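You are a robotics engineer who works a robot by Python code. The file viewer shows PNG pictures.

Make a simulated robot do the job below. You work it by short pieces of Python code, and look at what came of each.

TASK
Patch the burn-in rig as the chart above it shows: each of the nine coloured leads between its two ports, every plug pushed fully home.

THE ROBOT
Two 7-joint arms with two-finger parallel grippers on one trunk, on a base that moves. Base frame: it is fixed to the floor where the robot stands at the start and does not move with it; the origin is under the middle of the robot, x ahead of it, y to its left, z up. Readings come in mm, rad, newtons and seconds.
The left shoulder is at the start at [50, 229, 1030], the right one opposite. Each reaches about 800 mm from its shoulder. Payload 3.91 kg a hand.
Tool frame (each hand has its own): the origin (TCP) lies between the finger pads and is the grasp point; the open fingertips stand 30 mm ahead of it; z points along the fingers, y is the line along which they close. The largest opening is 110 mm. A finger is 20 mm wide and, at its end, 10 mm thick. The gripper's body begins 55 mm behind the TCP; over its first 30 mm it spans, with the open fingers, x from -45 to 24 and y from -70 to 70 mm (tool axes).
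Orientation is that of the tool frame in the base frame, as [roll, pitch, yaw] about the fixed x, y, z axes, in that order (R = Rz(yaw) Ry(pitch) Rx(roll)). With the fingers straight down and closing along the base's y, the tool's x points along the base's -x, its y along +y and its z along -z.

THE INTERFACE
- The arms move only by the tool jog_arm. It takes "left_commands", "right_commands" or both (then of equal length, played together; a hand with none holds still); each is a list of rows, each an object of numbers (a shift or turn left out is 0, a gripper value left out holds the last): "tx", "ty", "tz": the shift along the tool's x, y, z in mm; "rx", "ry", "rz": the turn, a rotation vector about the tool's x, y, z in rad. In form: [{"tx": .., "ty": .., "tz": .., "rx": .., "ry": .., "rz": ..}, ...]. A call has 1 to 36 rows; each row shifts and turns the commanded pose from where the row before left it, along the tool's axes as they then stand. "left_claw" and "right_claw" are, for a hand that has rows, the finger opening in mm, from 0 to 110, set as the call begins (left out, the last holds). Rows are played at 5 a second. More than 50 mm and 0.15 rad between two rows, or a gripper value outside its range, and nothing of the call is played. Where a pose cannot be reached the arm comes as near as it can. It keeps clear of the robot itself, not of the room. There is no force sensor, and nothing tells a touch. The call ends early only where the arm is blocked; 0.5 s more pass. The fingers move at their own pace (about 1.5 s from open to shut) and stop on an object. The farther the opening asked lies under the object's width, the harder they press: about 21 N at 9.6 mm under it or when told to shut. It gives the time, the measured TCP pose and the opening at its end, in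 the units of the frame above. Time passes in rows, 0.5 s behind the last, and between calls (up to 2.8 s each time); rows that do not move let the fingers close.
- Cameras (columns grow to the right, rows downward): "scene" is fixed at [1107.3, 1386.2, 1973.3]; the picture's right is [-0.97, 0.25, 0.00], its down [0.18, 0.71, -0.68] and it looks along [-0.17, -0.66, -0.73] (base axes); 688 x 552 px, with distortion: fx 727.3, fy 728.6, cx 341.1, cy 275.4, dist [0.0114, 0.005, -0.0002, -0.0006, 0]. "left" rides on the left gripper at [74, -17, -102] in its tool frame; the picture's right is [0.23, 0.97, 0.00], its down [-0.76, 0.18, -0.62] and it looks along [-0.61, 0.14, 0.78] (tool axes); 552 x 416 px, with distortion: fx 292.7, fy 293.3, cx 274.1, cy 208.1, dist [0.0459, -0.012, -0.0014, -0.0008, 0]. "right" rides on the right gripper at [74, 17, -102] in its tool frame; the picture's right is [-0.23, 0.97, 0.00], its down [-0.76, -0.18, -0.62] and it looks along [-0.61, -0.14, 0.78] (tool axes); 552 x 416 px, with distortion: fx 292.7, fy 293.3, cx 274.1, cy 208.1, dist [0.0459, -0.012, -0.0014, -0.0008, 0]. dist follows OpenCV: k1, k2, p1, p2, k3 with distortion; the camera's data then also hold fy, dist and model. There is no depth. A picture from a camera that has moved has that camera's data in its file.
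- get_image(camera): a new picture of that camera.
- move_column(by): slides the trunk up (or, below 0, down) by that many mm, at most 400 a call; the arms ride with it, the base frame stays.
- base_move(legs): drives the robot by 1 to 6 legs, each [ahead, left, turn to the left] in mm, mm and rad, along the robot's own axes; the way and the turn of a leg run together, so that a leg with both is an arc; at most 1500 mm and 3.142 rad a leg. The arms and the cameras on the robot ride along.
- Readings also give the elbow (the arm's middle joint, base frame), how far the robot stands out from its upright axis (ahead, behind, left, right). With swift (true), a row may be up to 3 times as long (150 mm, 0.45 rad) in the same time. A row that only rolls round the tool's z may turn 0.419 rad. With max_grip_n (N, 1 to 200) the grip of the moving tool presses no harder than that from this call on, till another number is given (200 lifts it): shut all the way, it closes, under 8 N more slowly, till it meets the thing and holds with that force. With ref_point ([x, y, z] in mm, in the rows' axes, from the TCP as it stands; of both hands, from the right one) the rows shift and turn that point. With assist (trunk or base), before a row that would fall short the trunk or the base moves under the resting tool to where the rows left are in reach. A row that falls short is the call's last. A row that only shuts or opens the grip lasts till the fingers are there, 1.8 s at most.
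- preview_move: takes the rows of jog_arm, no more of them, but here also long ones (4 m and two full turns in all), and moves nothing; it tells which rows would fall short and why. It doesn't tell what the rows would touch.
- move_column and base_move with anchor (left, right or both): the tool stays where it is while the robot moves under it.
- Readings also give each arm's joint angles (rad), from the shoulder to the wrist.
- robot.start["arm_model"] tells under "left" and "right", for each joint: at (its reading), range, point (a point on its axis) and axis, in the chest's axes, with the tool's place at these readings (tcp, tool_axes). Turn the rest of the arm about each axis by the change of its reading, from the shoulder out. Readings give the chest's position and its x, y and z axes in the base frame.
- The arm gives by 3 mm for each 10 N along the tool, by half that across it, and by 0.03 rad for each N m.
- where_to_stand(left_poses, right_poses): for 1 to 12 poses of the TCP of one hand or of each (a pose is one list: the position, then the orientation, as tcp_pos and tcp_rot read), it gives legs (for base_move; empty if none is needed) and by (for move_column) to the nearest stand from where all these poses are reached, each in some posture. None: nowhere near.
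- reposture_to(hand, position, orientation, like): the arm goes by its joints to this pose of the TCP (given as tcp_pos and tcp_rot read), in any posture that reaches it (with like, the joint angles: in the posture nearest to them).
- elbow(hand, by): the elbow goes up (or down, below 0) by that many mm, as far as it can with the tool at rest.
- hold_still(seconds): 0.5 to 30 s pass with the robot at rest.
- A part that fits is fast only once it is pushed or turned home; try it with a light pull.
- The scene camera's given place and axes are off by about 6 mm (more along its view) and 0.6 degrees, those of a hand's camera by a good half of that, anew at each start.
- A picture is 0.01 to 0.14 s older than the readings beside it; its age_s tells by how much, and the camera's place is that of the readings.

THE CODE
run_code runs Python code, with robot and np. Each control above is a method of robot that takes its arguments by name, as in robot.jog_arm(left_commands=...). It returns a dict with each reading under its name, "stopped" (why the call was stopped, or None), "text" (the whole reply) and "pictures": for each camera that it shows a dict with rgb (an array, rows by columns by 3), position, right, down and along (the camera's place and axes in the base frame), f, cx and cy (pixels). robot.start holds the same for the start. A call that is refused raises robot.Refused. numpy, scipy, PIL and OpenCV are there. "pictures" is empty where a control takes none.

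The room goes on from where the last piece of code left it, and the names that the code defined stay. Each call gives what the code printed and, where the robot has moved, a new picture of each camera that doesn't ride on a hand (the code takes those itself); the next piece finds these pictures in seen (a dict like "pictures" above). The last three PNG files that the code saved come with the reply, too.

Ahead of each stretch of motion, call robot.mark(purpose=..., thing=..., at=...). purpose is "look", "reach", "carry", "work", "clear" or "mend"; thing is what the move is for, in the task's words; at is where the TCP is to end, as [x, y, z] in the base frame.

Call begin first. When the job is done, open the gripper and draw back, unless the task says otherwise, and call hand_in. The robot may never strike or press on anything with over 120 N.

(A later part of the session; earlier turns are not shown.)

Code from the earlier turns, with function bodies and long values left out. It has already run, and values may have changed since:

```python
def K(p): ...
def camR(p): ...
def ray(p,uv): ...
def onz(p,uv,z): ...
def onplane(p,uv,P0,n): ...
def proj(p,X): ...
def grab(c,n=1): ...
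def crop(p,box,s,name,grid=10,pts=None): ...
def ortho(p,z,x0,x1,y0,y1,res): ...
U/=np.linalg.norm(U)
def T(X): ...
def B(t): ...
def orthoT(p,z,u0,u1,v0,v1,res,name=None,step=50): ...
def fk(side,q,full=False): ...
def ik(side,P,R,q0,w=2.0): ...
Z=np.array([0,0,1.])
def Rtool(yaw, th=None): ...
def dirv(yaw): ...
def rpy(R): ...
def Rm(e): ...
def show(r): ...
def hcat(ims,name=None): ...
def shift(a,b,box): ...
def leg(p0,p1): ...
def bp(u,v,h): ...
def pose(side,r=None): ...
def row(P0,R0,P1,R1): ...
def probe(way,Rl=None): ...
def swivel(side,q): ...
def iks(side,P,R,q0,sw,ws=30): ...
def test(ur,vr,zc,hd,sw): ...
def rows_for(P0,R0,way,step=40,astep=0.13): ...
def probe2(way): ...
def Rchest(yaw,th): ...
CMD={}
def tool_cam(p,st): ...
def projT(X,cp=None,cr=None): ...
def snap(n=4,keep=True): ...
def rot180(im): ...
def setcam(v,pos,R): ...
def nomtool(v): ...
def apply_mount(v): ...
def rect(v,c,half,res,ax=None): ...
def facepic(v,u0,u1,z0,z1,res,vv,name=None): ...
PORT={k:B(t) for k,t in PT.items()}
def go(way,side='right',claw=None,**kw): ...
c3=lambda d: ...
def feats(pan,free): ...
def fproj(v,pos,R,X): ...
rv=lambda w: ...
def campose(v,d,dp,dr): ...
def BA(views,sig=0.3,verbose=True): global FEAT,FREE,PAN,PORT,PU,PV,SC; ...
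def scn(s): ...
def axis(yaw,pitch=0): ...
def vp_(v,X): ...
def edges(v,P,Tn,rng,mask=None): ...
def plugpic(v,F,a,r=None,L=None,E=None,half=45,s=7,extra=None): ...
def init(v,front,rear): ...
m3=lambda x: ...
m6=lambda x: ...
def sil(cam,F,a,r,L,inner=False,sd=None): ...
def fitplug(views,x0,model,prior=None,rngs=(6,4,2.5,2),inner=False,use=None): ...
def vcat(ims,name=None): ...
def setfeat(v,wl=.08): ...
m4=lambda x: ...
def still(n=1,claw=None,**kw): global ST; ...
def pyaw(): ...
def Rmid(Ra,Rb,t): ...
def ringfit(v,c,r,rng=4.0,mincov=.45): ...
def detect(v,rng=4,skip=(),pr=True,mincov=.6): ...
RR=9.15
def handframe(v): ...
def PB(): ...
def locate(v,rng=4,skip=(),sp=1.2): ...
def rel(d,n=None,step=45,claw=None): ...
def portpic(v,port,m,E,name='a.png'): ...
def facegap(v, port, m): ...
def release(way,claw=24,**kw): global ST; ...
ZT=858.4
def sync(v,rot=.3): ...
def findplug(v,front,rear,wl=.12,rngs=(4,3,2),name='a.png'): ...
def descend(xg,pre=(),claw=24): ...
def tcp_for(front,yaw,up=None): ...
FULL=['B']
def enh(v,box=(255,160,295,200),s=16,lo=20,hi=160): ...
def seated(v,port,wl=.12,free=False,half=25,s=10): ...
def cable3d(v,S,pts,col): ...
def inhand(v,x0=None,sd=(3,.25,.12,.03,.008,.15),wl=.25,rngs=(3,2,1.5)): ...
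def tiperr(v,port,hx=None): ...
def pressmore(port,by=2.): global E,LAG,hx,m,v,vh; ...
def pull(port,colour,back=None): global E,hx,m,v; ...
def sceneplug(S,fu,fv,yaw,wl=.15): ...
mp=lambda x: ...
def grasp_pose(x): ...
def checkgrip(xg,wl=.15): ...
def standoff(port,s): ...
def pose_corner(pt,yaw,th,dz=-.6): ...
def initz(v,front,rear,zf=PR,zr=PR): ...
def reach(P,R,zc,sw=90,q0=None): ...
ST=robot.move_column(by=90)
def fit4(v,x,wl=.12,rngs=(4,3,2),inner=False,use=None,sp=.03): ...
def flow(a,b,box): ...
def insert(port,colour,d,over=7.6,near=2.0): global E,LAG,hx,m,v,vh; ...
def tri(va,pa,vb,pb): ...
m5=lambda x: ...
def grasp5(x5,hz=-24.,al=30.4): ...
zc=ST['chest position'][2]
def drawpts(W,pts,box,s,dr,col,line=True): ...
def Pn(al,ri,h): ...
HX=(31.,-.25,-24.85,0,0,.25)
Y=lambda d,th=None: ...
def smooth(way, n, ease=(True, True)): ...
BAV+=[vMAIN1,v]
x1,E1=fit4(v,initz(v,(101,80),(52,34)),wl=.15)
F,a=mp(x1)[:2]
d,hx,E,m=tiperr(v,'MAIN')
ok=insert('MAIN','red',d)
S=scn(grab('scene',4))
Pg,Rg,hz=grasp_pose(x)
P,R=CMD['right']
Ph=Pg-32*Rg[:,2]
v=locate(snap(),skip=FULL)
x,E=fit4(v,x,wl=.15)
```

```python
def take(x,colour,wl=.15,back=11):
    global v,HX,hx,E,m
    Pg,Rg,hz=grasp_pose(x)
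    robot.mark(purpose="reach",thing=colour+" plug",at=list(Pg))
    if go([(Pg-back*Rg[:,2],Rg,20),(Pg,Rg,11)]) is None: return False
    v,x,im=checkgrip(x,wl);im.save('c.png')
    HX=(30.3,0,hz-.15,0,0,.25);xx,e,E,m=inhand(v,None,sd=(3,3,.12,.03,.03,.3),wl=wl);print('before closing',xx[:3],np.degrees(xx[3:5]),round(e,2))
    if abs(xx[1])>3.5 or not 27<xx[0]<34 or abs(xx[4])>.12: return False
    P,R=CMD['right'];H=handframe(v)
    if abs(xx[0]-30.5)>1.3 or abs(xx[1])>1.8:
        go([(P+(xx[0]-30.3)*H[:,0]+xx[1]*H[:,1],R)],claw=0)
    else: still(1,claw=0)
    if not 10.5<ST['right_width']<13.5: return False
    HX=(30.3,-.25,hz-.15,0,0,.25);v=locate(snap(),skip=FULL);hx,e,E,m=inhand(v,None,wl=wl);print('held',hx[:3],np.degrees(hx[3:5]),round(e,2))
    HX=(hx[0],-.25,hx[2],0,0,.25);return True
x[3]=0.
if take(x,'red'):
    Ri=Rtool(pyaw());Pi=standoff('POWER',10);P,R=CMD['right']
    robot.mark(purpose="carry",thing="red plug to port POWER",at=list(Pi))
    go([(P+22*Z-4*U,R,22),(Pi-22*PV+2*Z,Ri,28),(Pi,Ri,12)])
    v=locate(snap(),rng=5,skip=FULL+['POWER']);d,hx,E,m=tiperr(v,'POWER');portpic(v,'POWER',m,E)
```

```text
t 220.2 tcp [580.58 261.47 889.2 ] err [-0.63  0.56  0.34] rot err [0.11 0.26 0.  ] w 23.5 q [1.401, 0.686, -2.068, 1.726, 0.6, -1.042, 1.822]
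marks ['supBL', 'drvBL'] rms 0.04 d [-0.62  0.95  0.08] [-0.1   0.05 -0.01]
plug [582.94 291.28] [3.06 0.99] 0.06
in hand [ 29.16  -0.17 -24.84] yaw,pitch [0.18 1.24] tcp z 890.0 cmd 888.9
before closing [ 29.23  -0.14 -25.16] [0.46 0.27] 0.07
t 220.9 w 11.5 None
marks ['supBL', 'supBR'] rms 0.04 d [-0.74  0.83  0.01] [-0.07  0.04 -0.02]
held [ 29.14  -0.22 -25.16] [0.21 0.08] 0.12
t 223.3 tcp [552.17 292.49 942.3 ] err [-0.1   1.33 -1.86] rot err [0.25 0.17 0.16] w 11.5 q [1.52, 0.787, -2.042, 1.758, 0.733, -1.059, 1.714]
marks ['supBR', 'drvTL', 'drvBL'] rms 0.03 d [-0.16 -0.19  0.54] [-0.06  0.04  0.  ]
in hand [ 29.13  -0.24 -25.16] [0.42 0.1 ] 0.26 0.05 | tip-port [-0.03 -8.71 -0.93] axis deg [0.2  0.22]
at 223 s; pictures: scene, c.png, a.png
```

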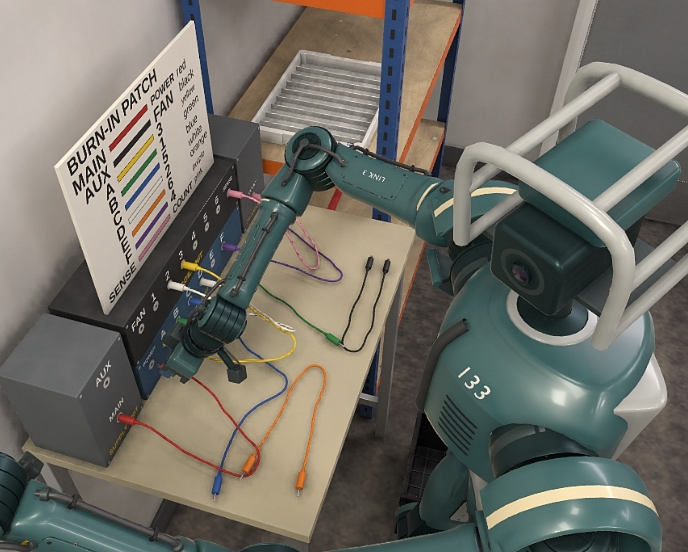

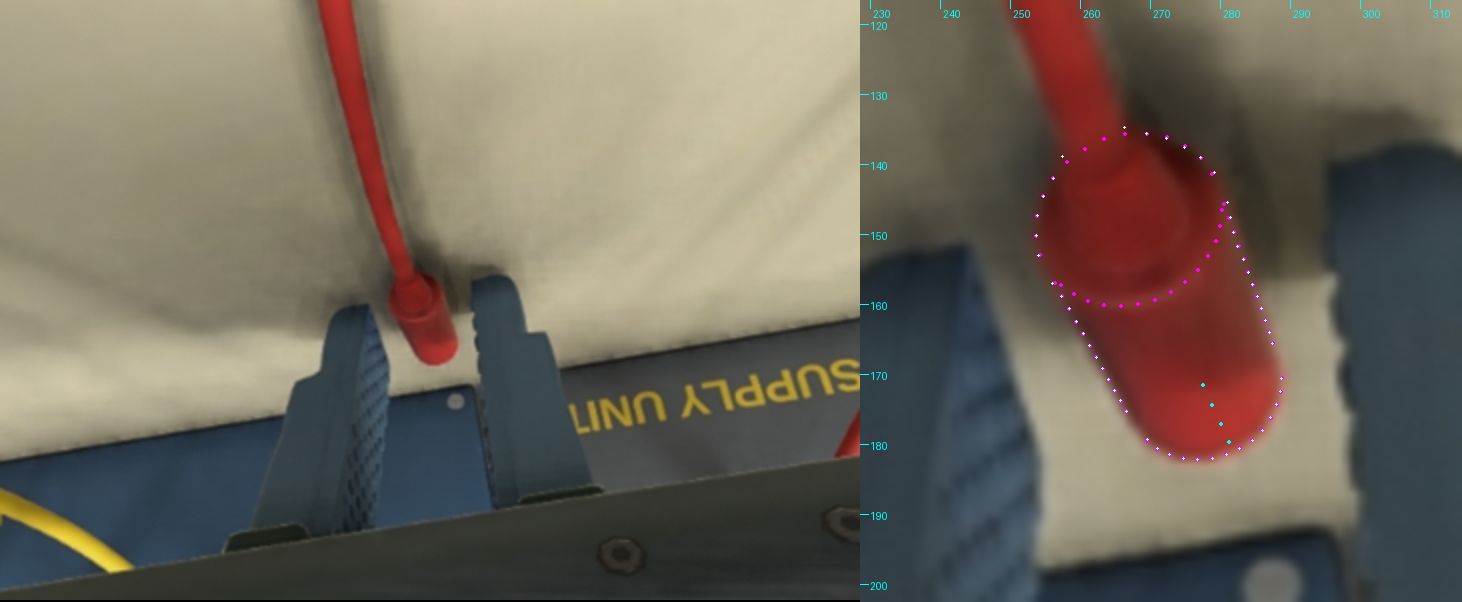

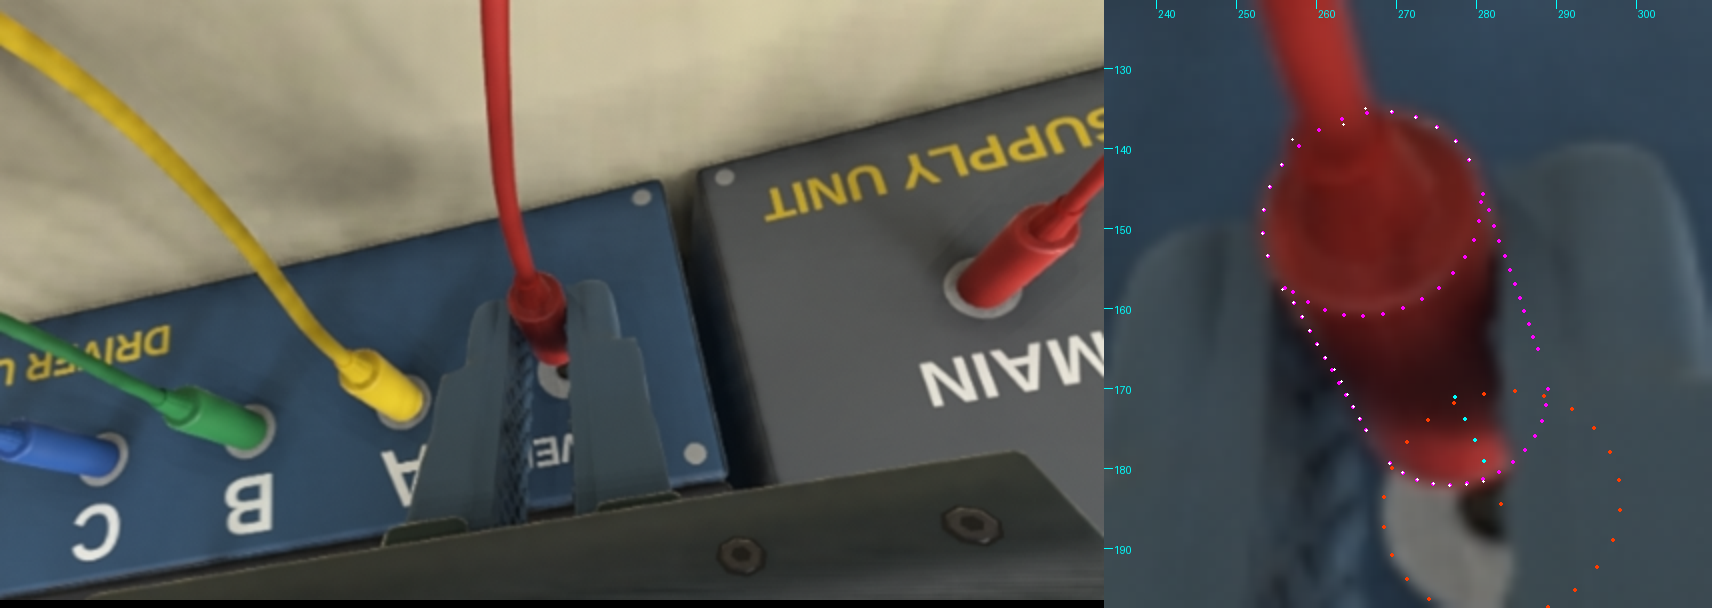

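```python
ok=insert('POWER','red',d);print(ok)
if ok: print(pull('POWER','red'),FULL)
S=scn(grab('scene',4)); orthoT(S,ZT+4,-30,780,-40,380,0.55,'b.png')
```

```text
t 223.8 tcp [551.93 297.67 944.  ] err [-0.16 -0.2  -0.79] rot err [0.21 0.2  0.13] w 11.5 q [1.52, 0.782, -2.039, 1.737, 0.745, -1.049, 1.696]
marks ['supBR', 'drvTL', 'drvBL'] rms 0.03 d [0.1  0.07 0.37] [-0.02  0.01 -0.  ]
in hand [ 29.18  -0.24 -25.16] [0.51 0.13] 0.26 0.08 | tip-port [ 0.3  -2.75 -0.17] axis deg [0.2  0.41]
t 224.7 tcp [551.31 304.72 944.8 ] err [-0.25 -1.89  0.14] rot err [0.46 0.24 0.26] w 11.5 q [1.518, 0.775, -2.033, 1.705, 0.764, -1.033, 1.672]
marks ['supBR', 'drvTL', 'drvBL'] rms 0.02 d [0.97 0.49 0.18] [ 0.   -0.02 -0.01]
in hand [ 29.05  -0.22 -25.16] [0.14 0.28] 0.25 0.08 | tip-port [ 0.22  3.85 -0.45] axis deg [ 0.33 -0.24]
t 225.8 tcp [551.44 311.67 945.1 ] err [ 0.05 -6.54  0.44] rot err [0.59 0.71 0.28] w 11.5 q [1.517, 0.766, -2.026, 1.669, 0.792, -1.018, 1.637]
marks ['supBR', 'drvTL', 'drvBL'] rms 0.01 d [0.38 0.54 0.29] [-0.   -0.02 -0.  ]
in hand [ 29.02  -0.21 -25.16] [0.37 0.11] 0.26 0.1 | tip-port [ 0.16 10.83 -0.48] axis deg [ 0.21 -0.44]
gap 0.05 side 0.22 range bias -0.97
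lag 6.8
True
in hand [ 29.01  -0.22 -25.16] [0.41 0.11] 0.25 0.1 | tip-port [ 0.15 10.82 -0.47] axis deg [ 0.21 -0.41]
t 226.4 tcp [551.32 311.27 944.7 ] err [-0.2   1.63  0.04] rot err [ 0.21 -0.07  0.29] w 11.5 q [1.518, 0.766, -2.044, 1.679, 0.761, -1.012, 1.672]
marks ['supBR', 'drvTL', 'drvBL'] rms 0.03 d [ 0.24 -0.83  0.83] [-0.02  0.04  0.01]
in hand [ 29.02  -0.22 -25.16] [0.42 0.1 ] 0.26 0.08 | tip-port [ 0.13 10.96 -0.44] axis deg [0.21 0.33]
plug moved 0.13 cmd-actual [-0.61 -2.62  1.09]
True ['B', 'COUNT', 'F', 'SENSE', 'D', 'A', 'C', 'p3', 'p2', 'MAIN', 'POWER']
at 226 s; pictures: scene, a.png, b.png
```

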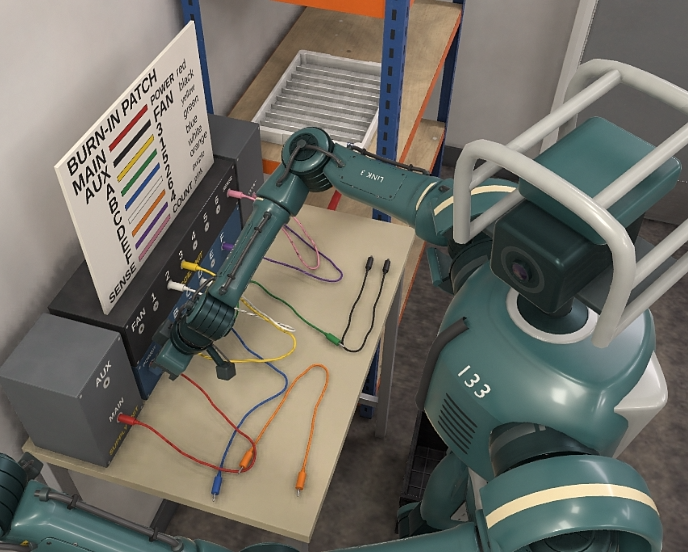

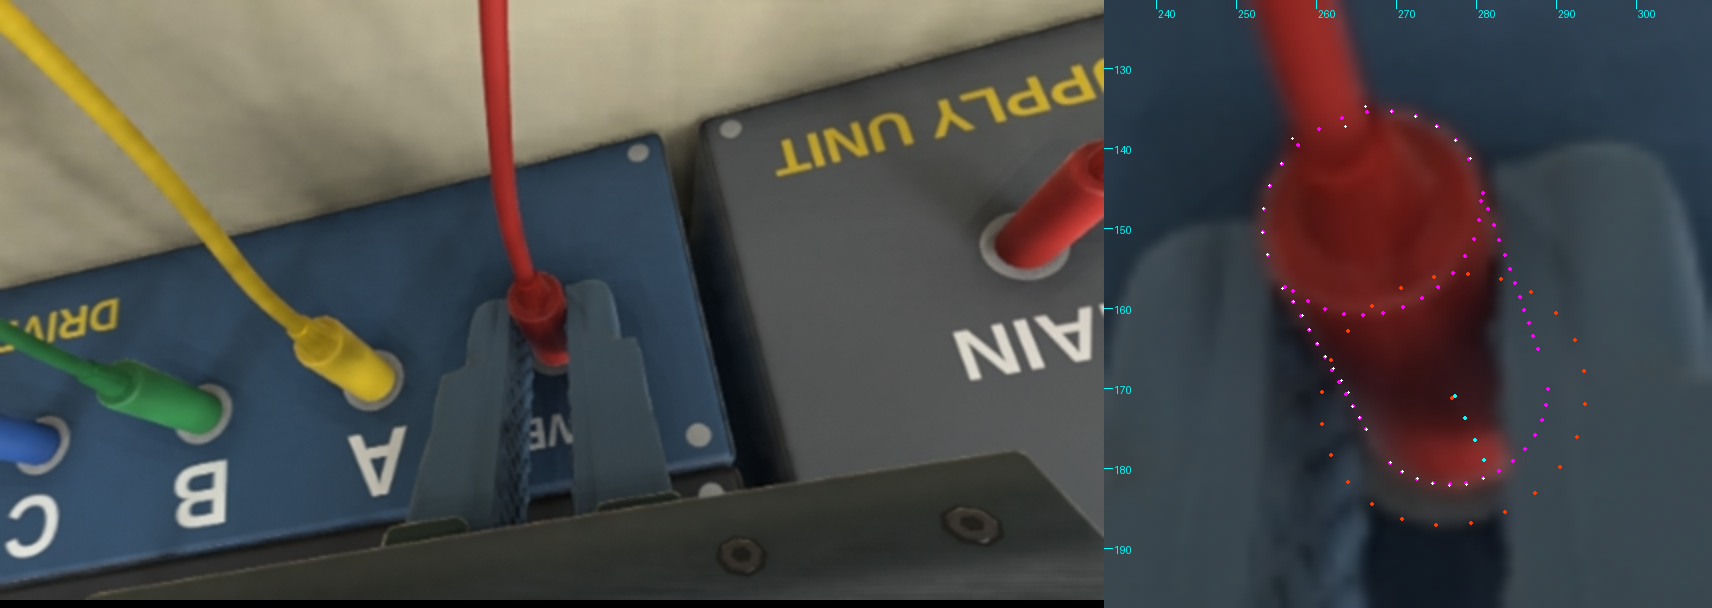

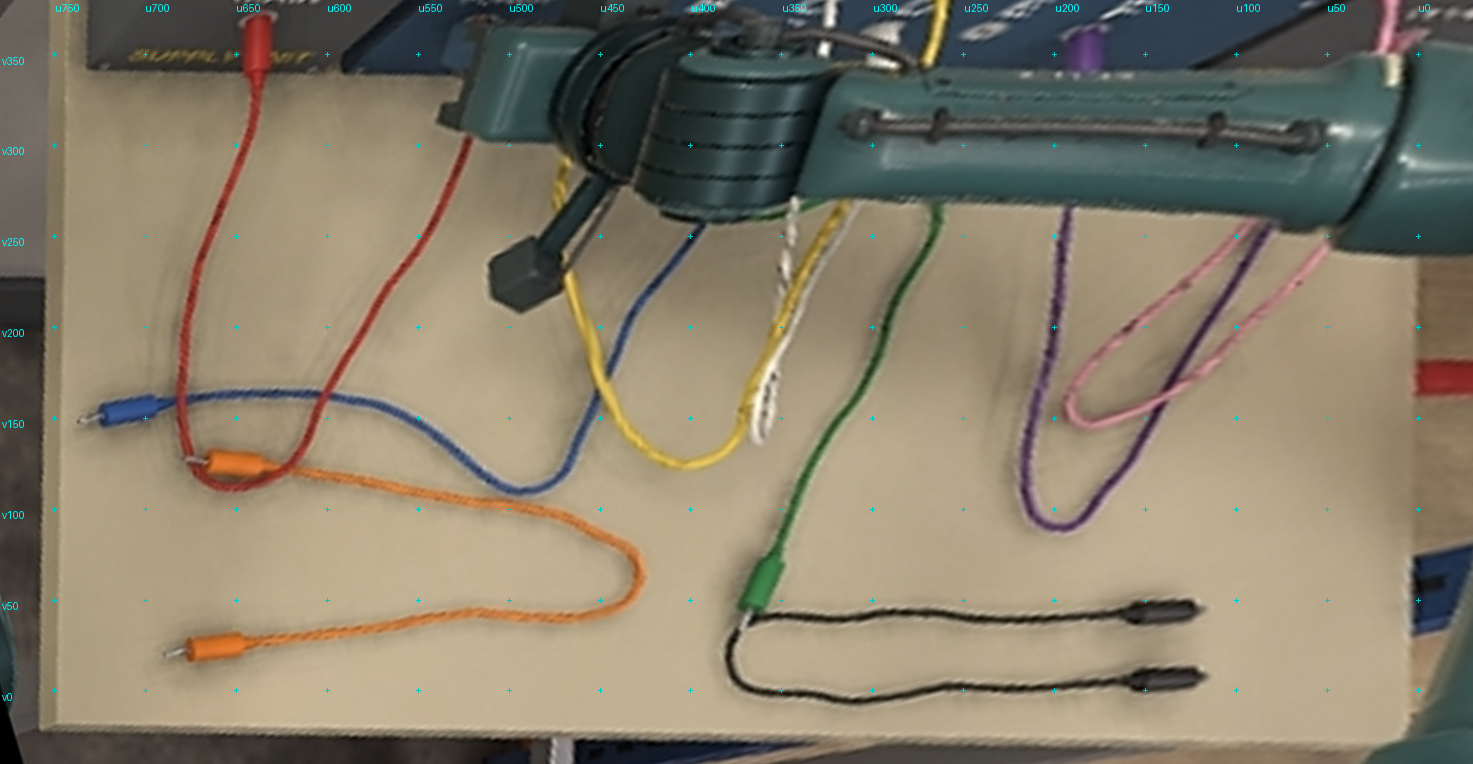

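```python
PIN=13.5
xs,im=sceneplug(S,367,46,158);x=np.r_[xs,0.]
Pg,Rg,hz=grasp_pose(x);P,R=CMD['right'];Ph=Pg+36*Z
print(T(Pg),reach(Pg,Rg,zc,q0=[1.4,1.3,-2.1,1.6,1.9,-1.4,-2.3]))
yw=np.degrees(x[2])
robot.mark(purpose="reach",thing="green plug",at=list(Pg))
release([(P-36*R[:,2]+2*PV,R,18),(B([540,215,1015]),Y(25)),(B([490,110,1020]),Y(80)),(B([385,62,985]),Y(yw-12)),(Ph+18*Z,Rg),(Ph,Rg,20)],step=48)
v=locate(snap(),skip=FULL);sync(v)
x,E=fit4(v,x,wl=.15)
hcat([crop(v,(0,0,552,416),2,None,grid=0),plugpic(v,*mp(x),E=E[0],half=43,s=7)],'a.png')
```

```text
scene plug [368.26  46.53] 154.6 0.15
[355.13  74.17 888.86] (np.float64(0.0), array([ 0.04,  1.22, -0.46,  1.72,  1.68, -1.55, -2.14]), 427, array([ 151.,  -60., 1151.]))
t 232.2 tcp [352.55  74.41 924.2 ] err [-2.58  0.24 -0.66] w 23.4 q [1.553, 1.419, -2.173, 1.792, 2.005, -1.278, -2.208]
no marks
sync [-2.53  0.37 -0.92] [ 0.23 -0.06  0.46]
plug [367.8   42.59] [155.91   1.17] 0.11
at 232 s; pictures: scene, a.png
```

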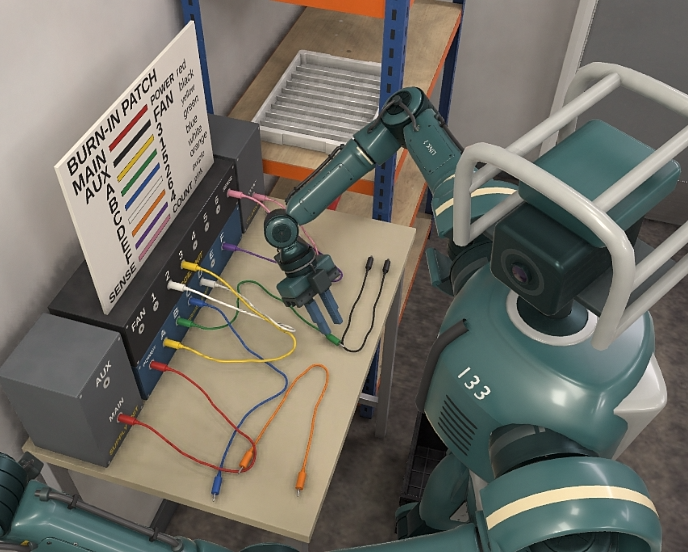

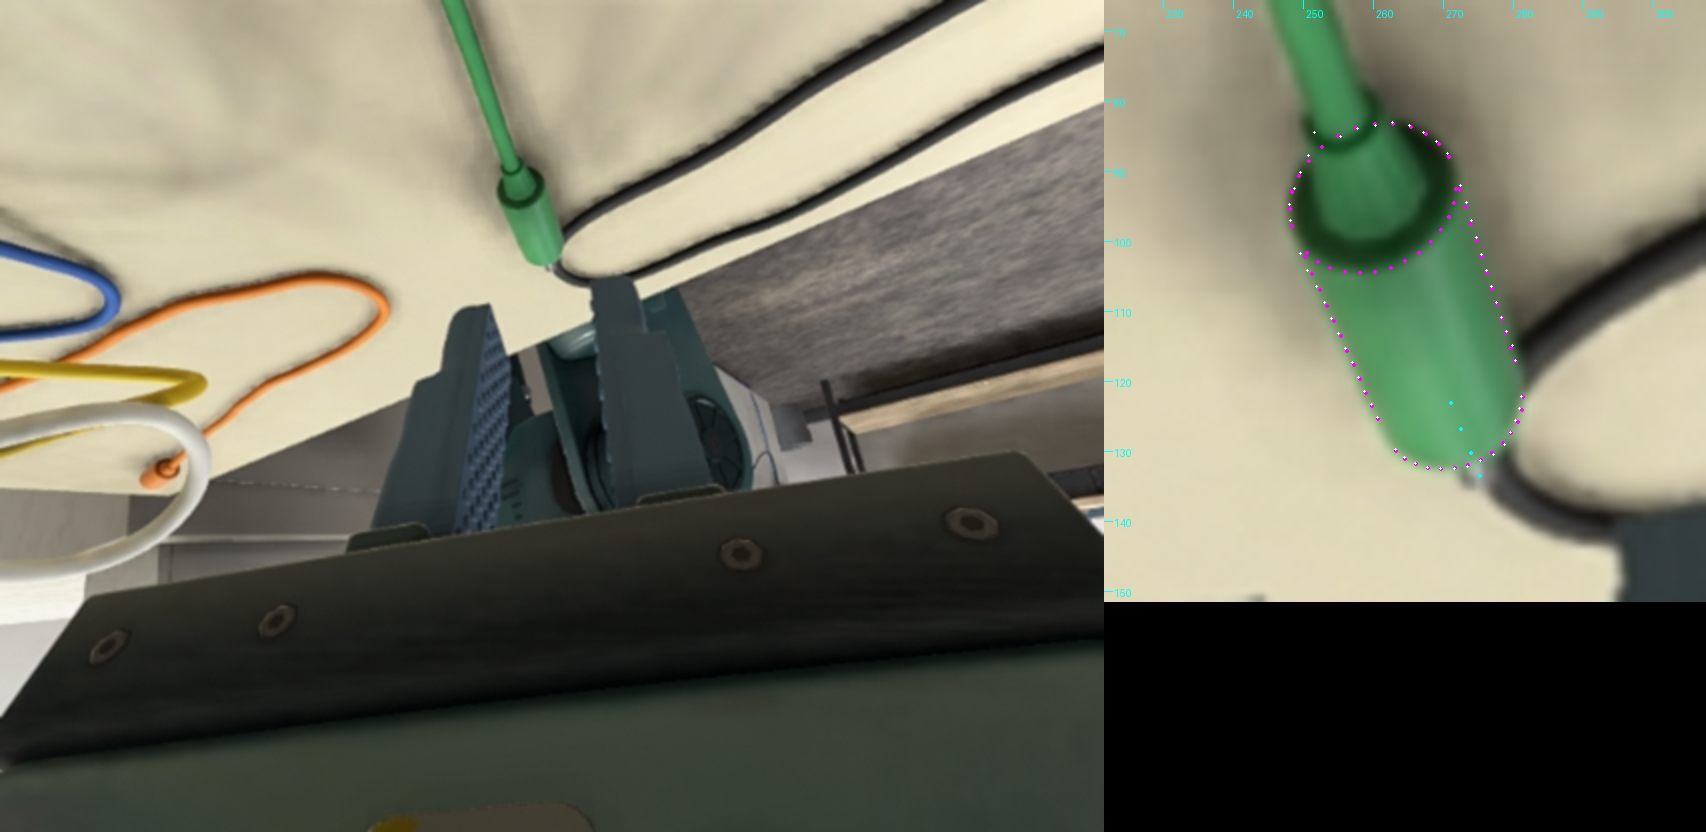

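```python
x[3]=0.;x[1]+=.8
print(take(x,'green',back=8))
S=scn(grab('scene',2)); crop(S,(220,240,400,420),5,'a.png',grid=0)
```

```text
t 233.1 tcp [356.63  71.11 890.7 ] err [ 1.31 -0.22  1.84] rot err [-0.02  0.14  0.06] w 23.4 q [1.461, 1.346, -2.189, 1.735, 2.021, -1.18, -2.255]
no marks
plug [368.91  42.24] [156.11   1.69] 0.2
in hand [ 31.12   1.04 -25.19] yaw,pitch [0.27 1.49] tcp z 890.4 cmd 888.9
before closing [ 30.42   1.11 -25.16] [ 0.08 -0.08] 0.04
t 233.6 w 12.1 None
no marks
held [ 29.97  -0.19 -25.16] [0.24 0.17] 0.1
True
at 234 s; pictures: scene, c.png, a.png
```

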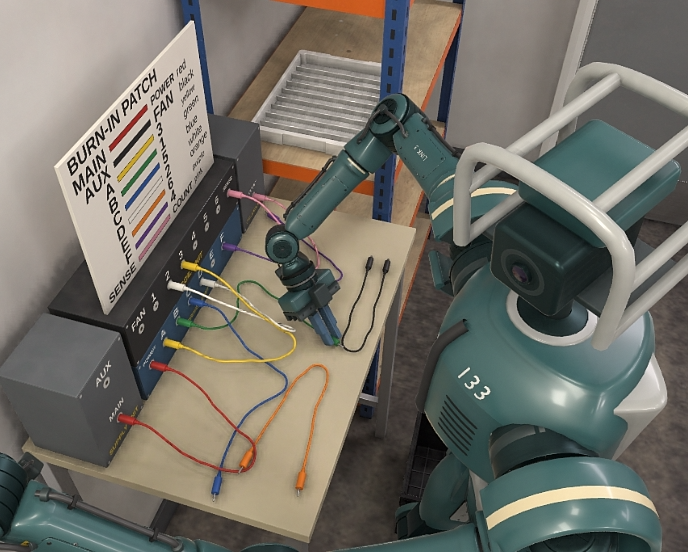

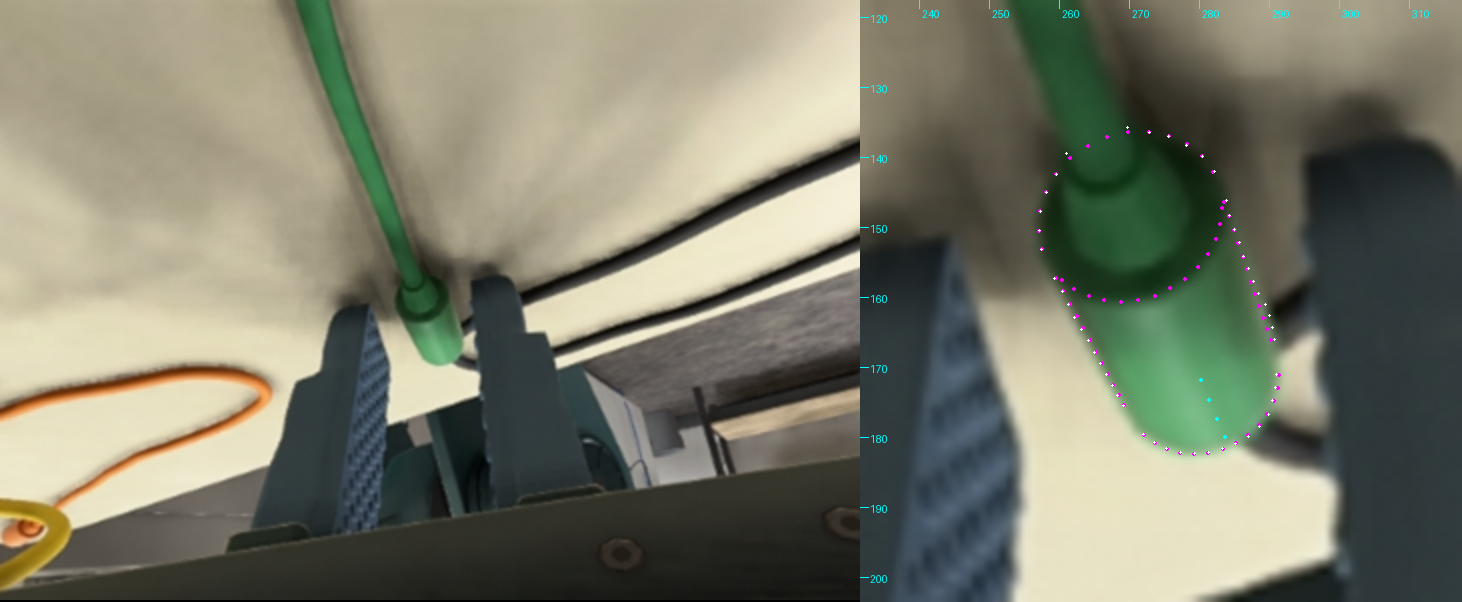

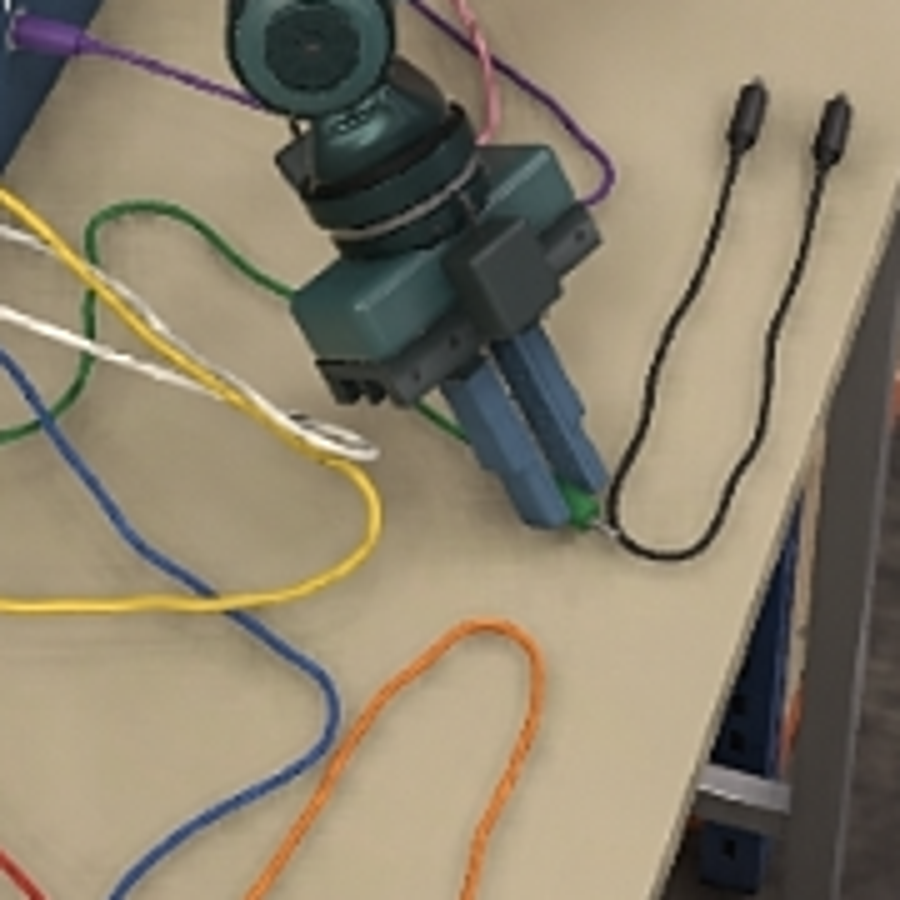

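```python
WL=.25;Ri=Rtool(pyaw());Pi=standoff('p1',10);y0=np.degrees(pyaw())
robot.mark(purpose="carry",thing="green plug to port 1",at=list(Pi))
W=smooth([((366,56,908),142),((445,28,912),102),((535,42,914),70),((572,115,935),38),((545,195,995),14),(tuple(T(Pi-26*PV)),y0)],19)+[(Pi,Ri,13)]
go(W)
v=locate(snap(),rng=5,skip=FULL+['p1']);d,hx,E,m=tiperr(v,'p1');portpic(v,'p1',m,E)
S=scn(grab('scene',2)); orthoT(S,ZT+4,-30,780,-40,380,0.55,'b.png')
```

```text
len 608 max step 40.6
t 240.6 tcp [ 501.21  285.72 1043.8 ] err [ 1.82 -0.33 -0.33] rot err [0.25 0.17 0.22] w 12.0 q [1.293, 1.063, -1.452, 1.963, 0.81, -1.335, 1.34]
marks ['FAN', 'p4', 'supTR', 'coilTL', 'coilBL', 'drvTL'] rms 0.15 d [-0.5   0.09  0.34] [0.02 0.11 0.  ]
in hand [ 29.    -0.17 -25.17] [-0.24  0.14] 0.21 0.2 | tip-port [  2.64 -10.14  -0.48] axis deg [ 0.39 -0.45]
at 241 s; pictures: scene, a.png, b.png
```

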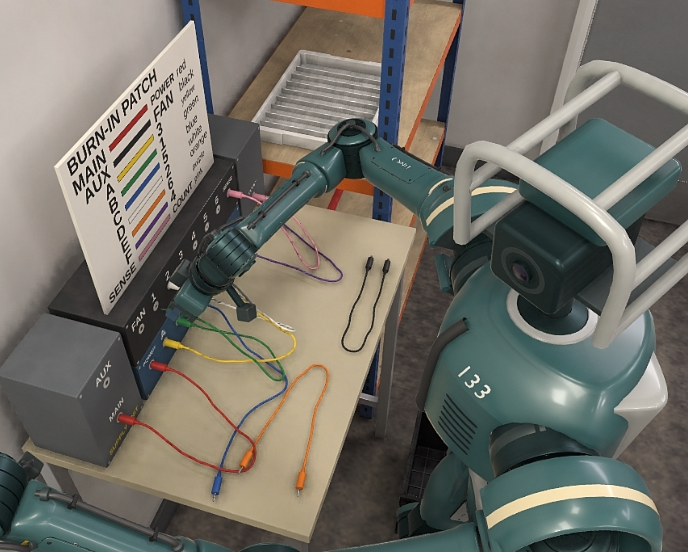

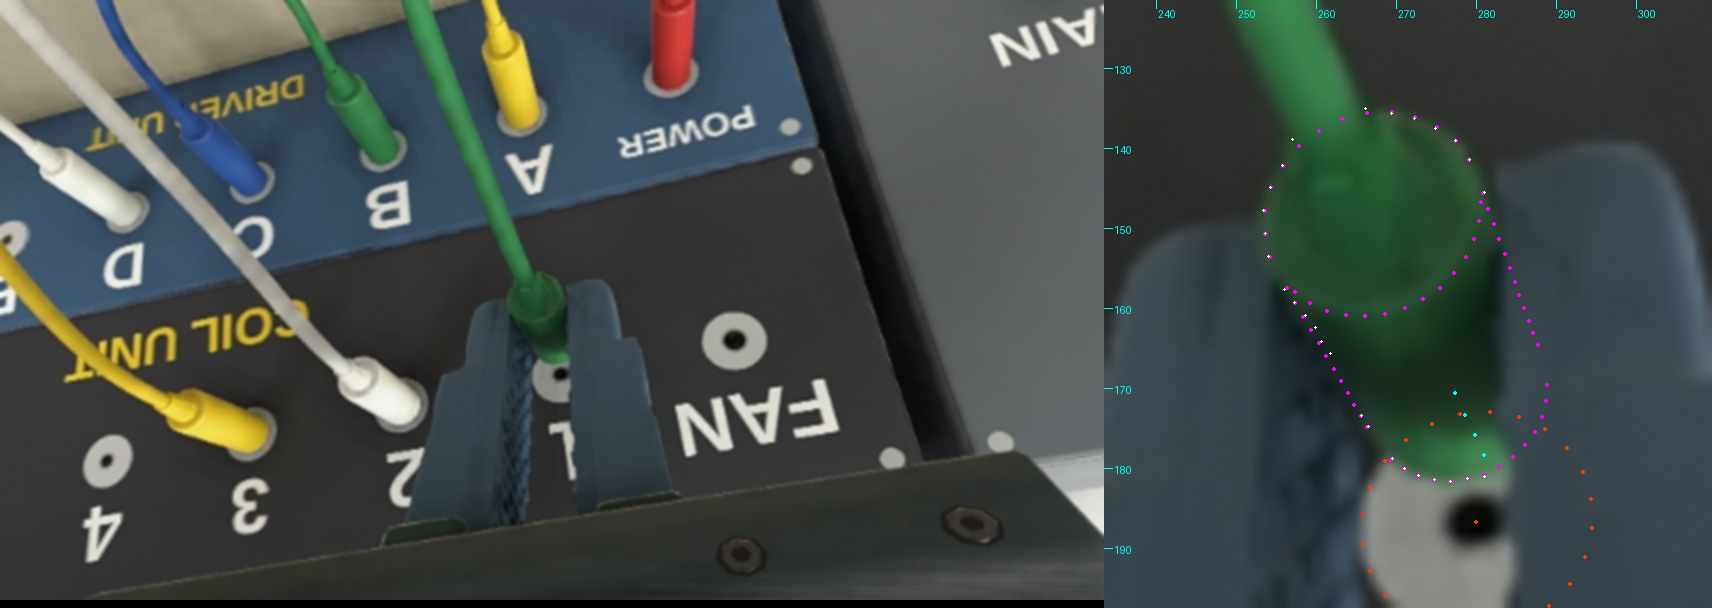

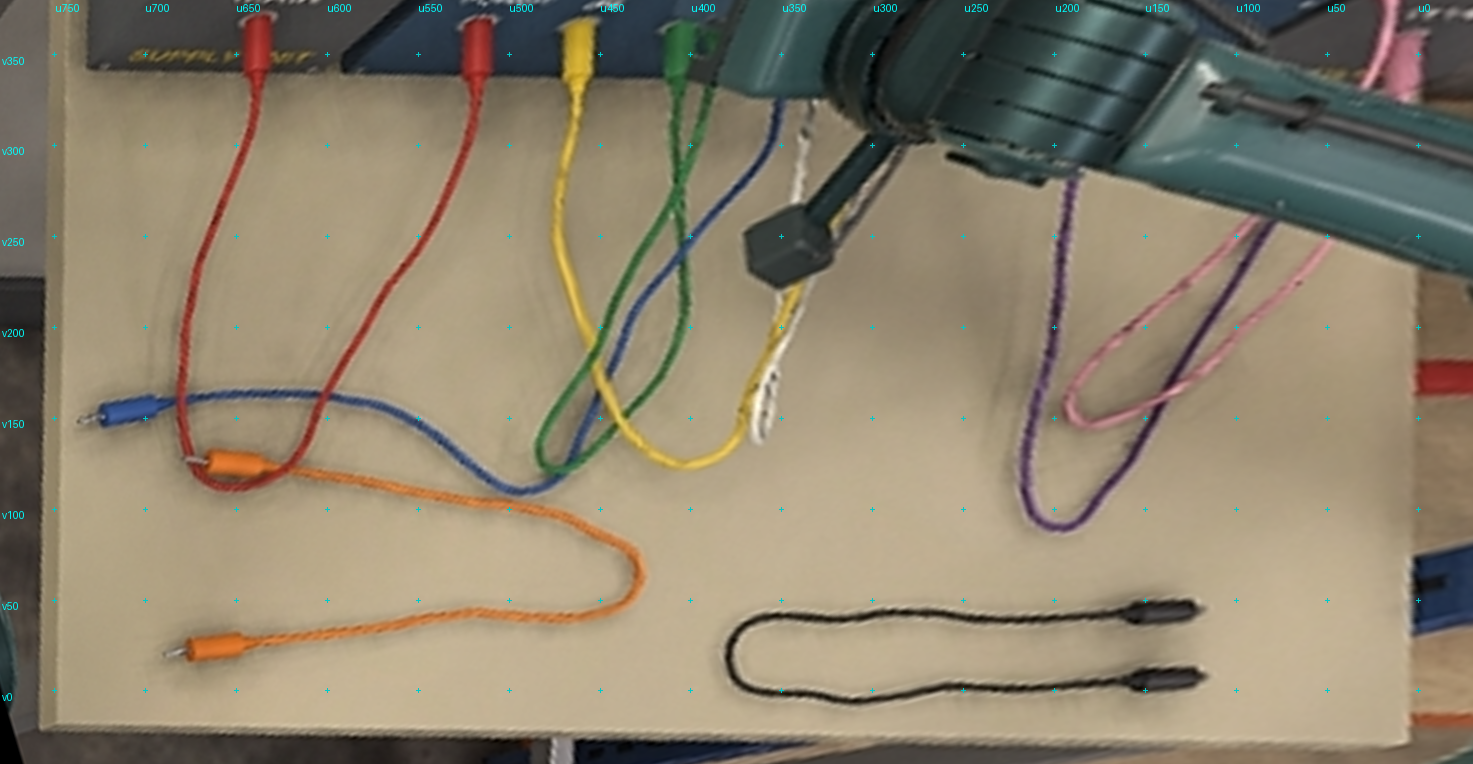

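```python
o=ringfit(v,PORT['p1'],RR,2.5,.2);print(o[0]-vp_(v,PORT['p1'])[0]);v['obs']['p1']=o[0]
BAV+=[v];BA(BAV,sig=.15,verbose=False)
d,hx,E,m=tiperr(v,'p1')
ok=insert('p1','green',d);print(ok)
if ok: print(pull('p1','green'),FULL)
S=scn(grab('scene',4)); orthoT(S,ZT+4,-30,780,-40,380,0.55,'b.png')
```

```text
[-0.05  0.04]
mount [-0.58  0.38  1.34] +- [0.35 0.34 0.52] [-0.29 -0.09  0.07] scene [1.06 2.17 1.64] [ 0.05  0.79 -0.54]
panel [551.6  338.07 918.96   0.84  52.95  99.98] +- [0.39 0.49 0.43 0.4  0.06 0.14]
rms [0.27, 1.38, 0.09, 0.07, 0.08, 0.04, 0.05, 0.03, 0.02, 0.04, 0.05, 0.02, 0.05, 0.03]
in hand [ 29.    -0.17 -25.17] [-0.25  0.14] 0.21 0.2 | tip-port [  2.67 -10.18  -0.5 ] axis deg [ 0.39 -0.38]
t 241.4 tcp [ 497.1   294.54 1045.2 ] err [0.6  0.36 0.86] rot err [0.19 0.07 0.22] w 12.0 q [1.295, 1.061, -1.447, 1.936, 0.819, -1.321, 1.318]
marks ['FAN', 'p4', 'supTR', 'coilTL', 'coilBL', 'drvTL'] rms 0.05 d [-0.19  0.54 -0.05] [ 0.   -0.    0.06]
in hand [ 29.03  -0.18 -25.17] [0.06 0.36] 0.23 0.11 | tip-port [ 0.25 -2.17  0.25] axis deg [ 0.56 -0.1 ]
t 242.2 tcp [ 498.39  300.31 1045.1 ] err [ 2.36 -2.03  1.32] rot err [0.19 0.07 0.22] w 12.0 q [1.295, 1.052, -1.445, 1.909, 0.822, -1.311, 1.302]
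marks ['FAN', 'p4', 'supTR', 'coilTL', 'coilBL', 'drvTL'] rms 0.06 d [ 0.69 -0.29 -0.05] [ 0.04 -0.04  0.  ]
in hand [ 28.99  -0.14 -25.17] [0.14 0.46] 0.23 0.14 | tip-port [-0.08  3.71 -0.14] axis deg [0.68 0.01]
t 243.2 tcp [ 499.68  310.89 1044.2 ] err [ 3.88 -6.56  0.42] rot err [0.58 0.78 0.36] w 12.0 q [1.299, 1.035, -1.436, 1.854, 0.85, -1.299, 1.26]
marks ['FAN', 'p4', 'supTR', 'coilTL', 'coilBL', 'drvTL'] rms 0.06 d [-0.36  0.58 -0.99] [0.08 0.01 0.03]
in hand [ 28.85  -0.14 -25.17] [0.9  0.06] 0.24 0.1 | tip-port [-0.04 13.56 -0.14] axis deg [ 0.4  -0.03]
gap 0.23 side -0.11 range bias -0.32
lag 7.5
True
in hand [ 28.85  -0.14 -25.17] [0.9  0.06] 0.24 0.1 | tip-port [-0.04 13.56 -0.14] axis deg [ 0.4  -0.03]
t 244.0 tcp [ 499.69  310.53 1043.7 ] err [ 3.75  2.43 -0.08] rot err [ 0.28 -0.05  0.38] w 12.0 q [1.292, 1.044, -1.436, 1.876, 0.826, -1.297, 1.279]
marks ['FAN', 'p4', 'supTR', 'coilTL', 'coilBL', 'drvTL'] rms 0.07 d [-0.3   0.21 -0.44] [-0.03  0.07  0.02]
in hand [ 28.83  -0.12 -25.17] [0.93 0.07] 0.24 0.13 | tip-port [-0.03 13.51 -0.02] axis deg [0.37 0.91]
plug moved -0.05 cmd-actual [-2.88 -2.57  0.18]
True ['B', 'COUNT', 'F', 'SENSE', 'D', 'A', 'C', 'p3', 'p2', 'MAIN', 'POWER', 'p1']
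at 244 s; pictures: scene, a.png, b.png
```

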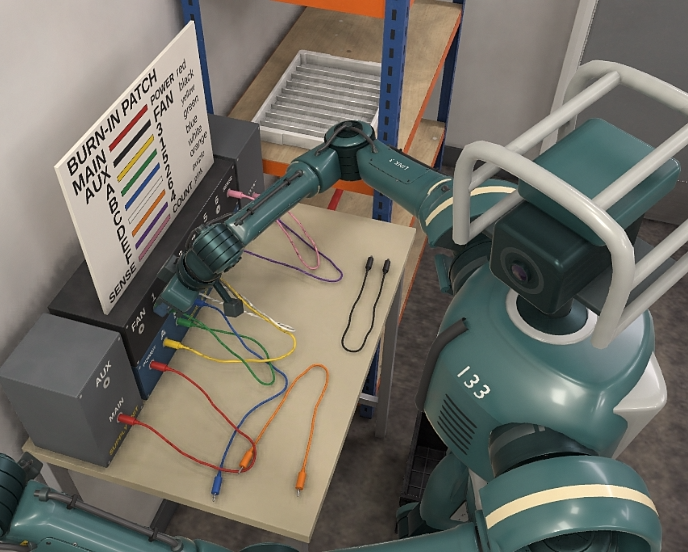

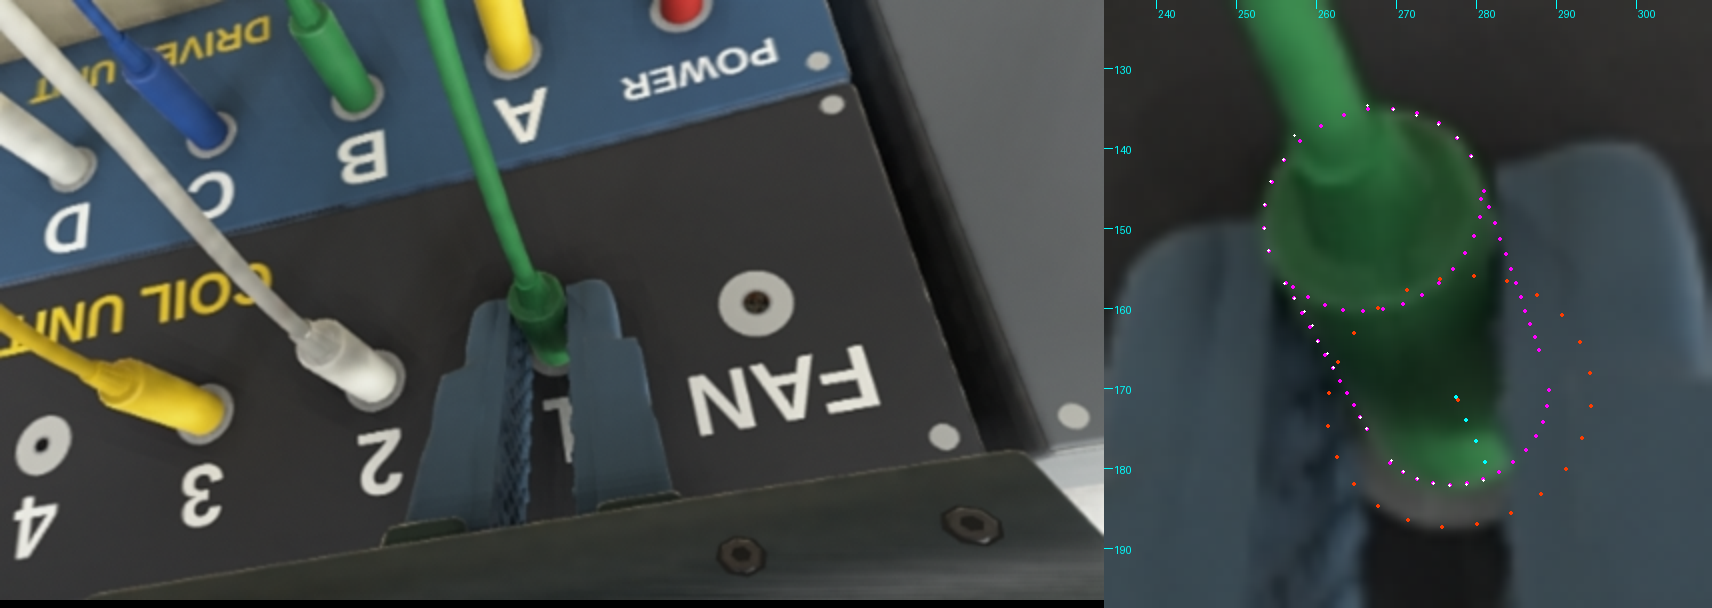

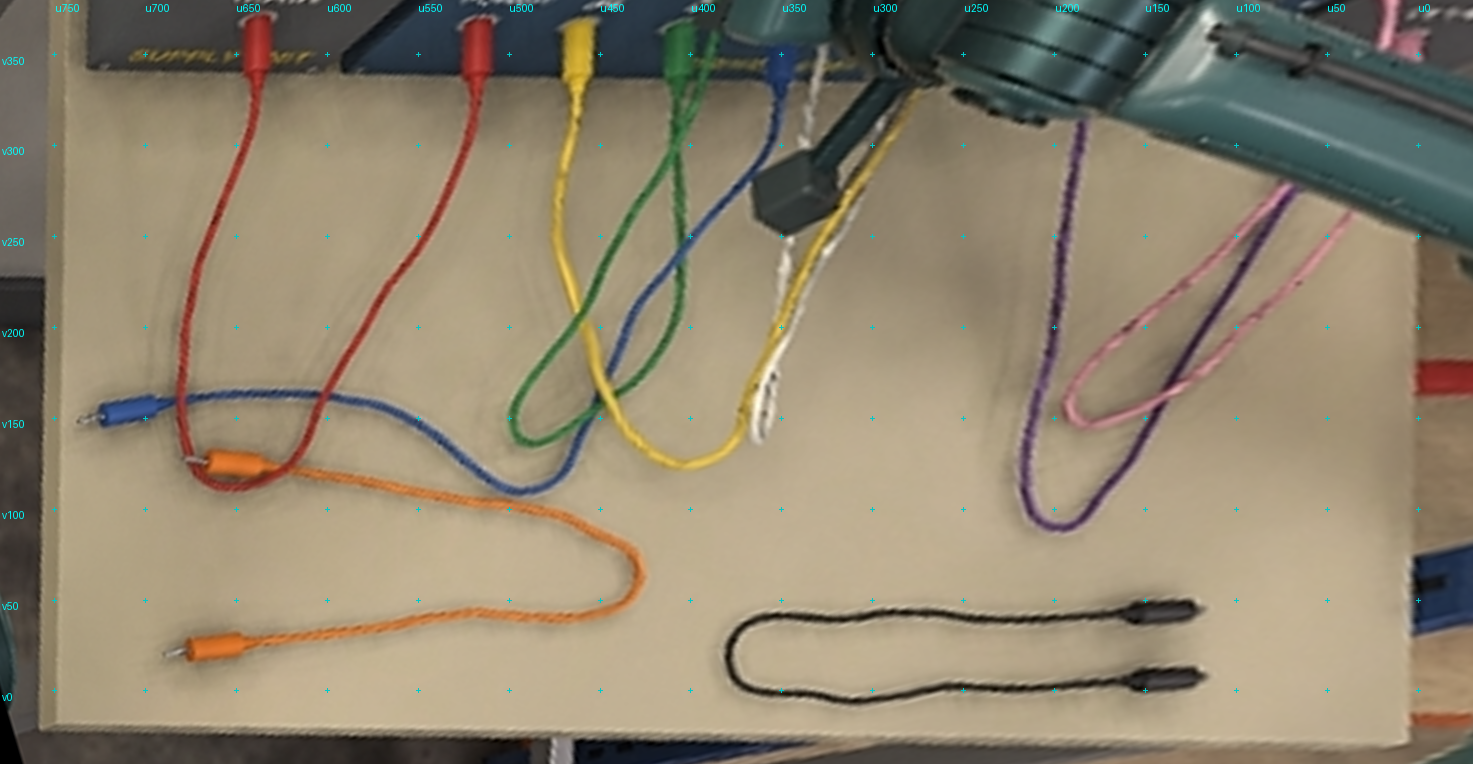

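```python
xs,im=sceneplug(S,679,24,95);x=np.r_[xs,0.]
Pg,Rg,hz=grasp_pose(x);P,R=CMD['right'];Ph=Pg-34*Rg[:,2]
print(T(Pg),reach(Pg,Rg,zc))
robot.mark(purpose="reach",thing="orange plug",at=list(Pg))
release([(P-36*R[:,2]+2*PV,R,18),(B([560,195,1062]),Y(35)),(B([612,70,985]),Y(85)),(Ph+14*Z,Rg),(Ph,Rg,20)],step=48)
v=locate(snap(),skip=FULL);sync(v)
x,E=fit4(v,x,wl=.15)
hcat([crop(v,(0,0,552,416),2,None,grid=0),plugpic(v,*mp(x),E=E[0],half=43,s=7)],'a.png')
```

```text
scene plug [675.56  22.35] 96.7 0.1
[645.17  25.93 888.86] (np.float64(0.0), array([ 0.99,  0.91, -1.75,  2.13,  0.89, -0.65,  0.03]), 331, array([ 256.,   61., 1148.]))
t 248.8 tcp [627.02  28.84 918.9 ] err [1.21 0.62 2.19] w 24.0 q [1.07, 0.998, -1.759, 2.215, 0.983, -0.667, -0.019]
no marks
sync [ 2.28 -0.17  1.97] [ 0.29 -0.05  0.11]
plug [678.95  21.3 ] [97.12  0.48] 0.05
at 249 s; pictures: scene, a.png
```

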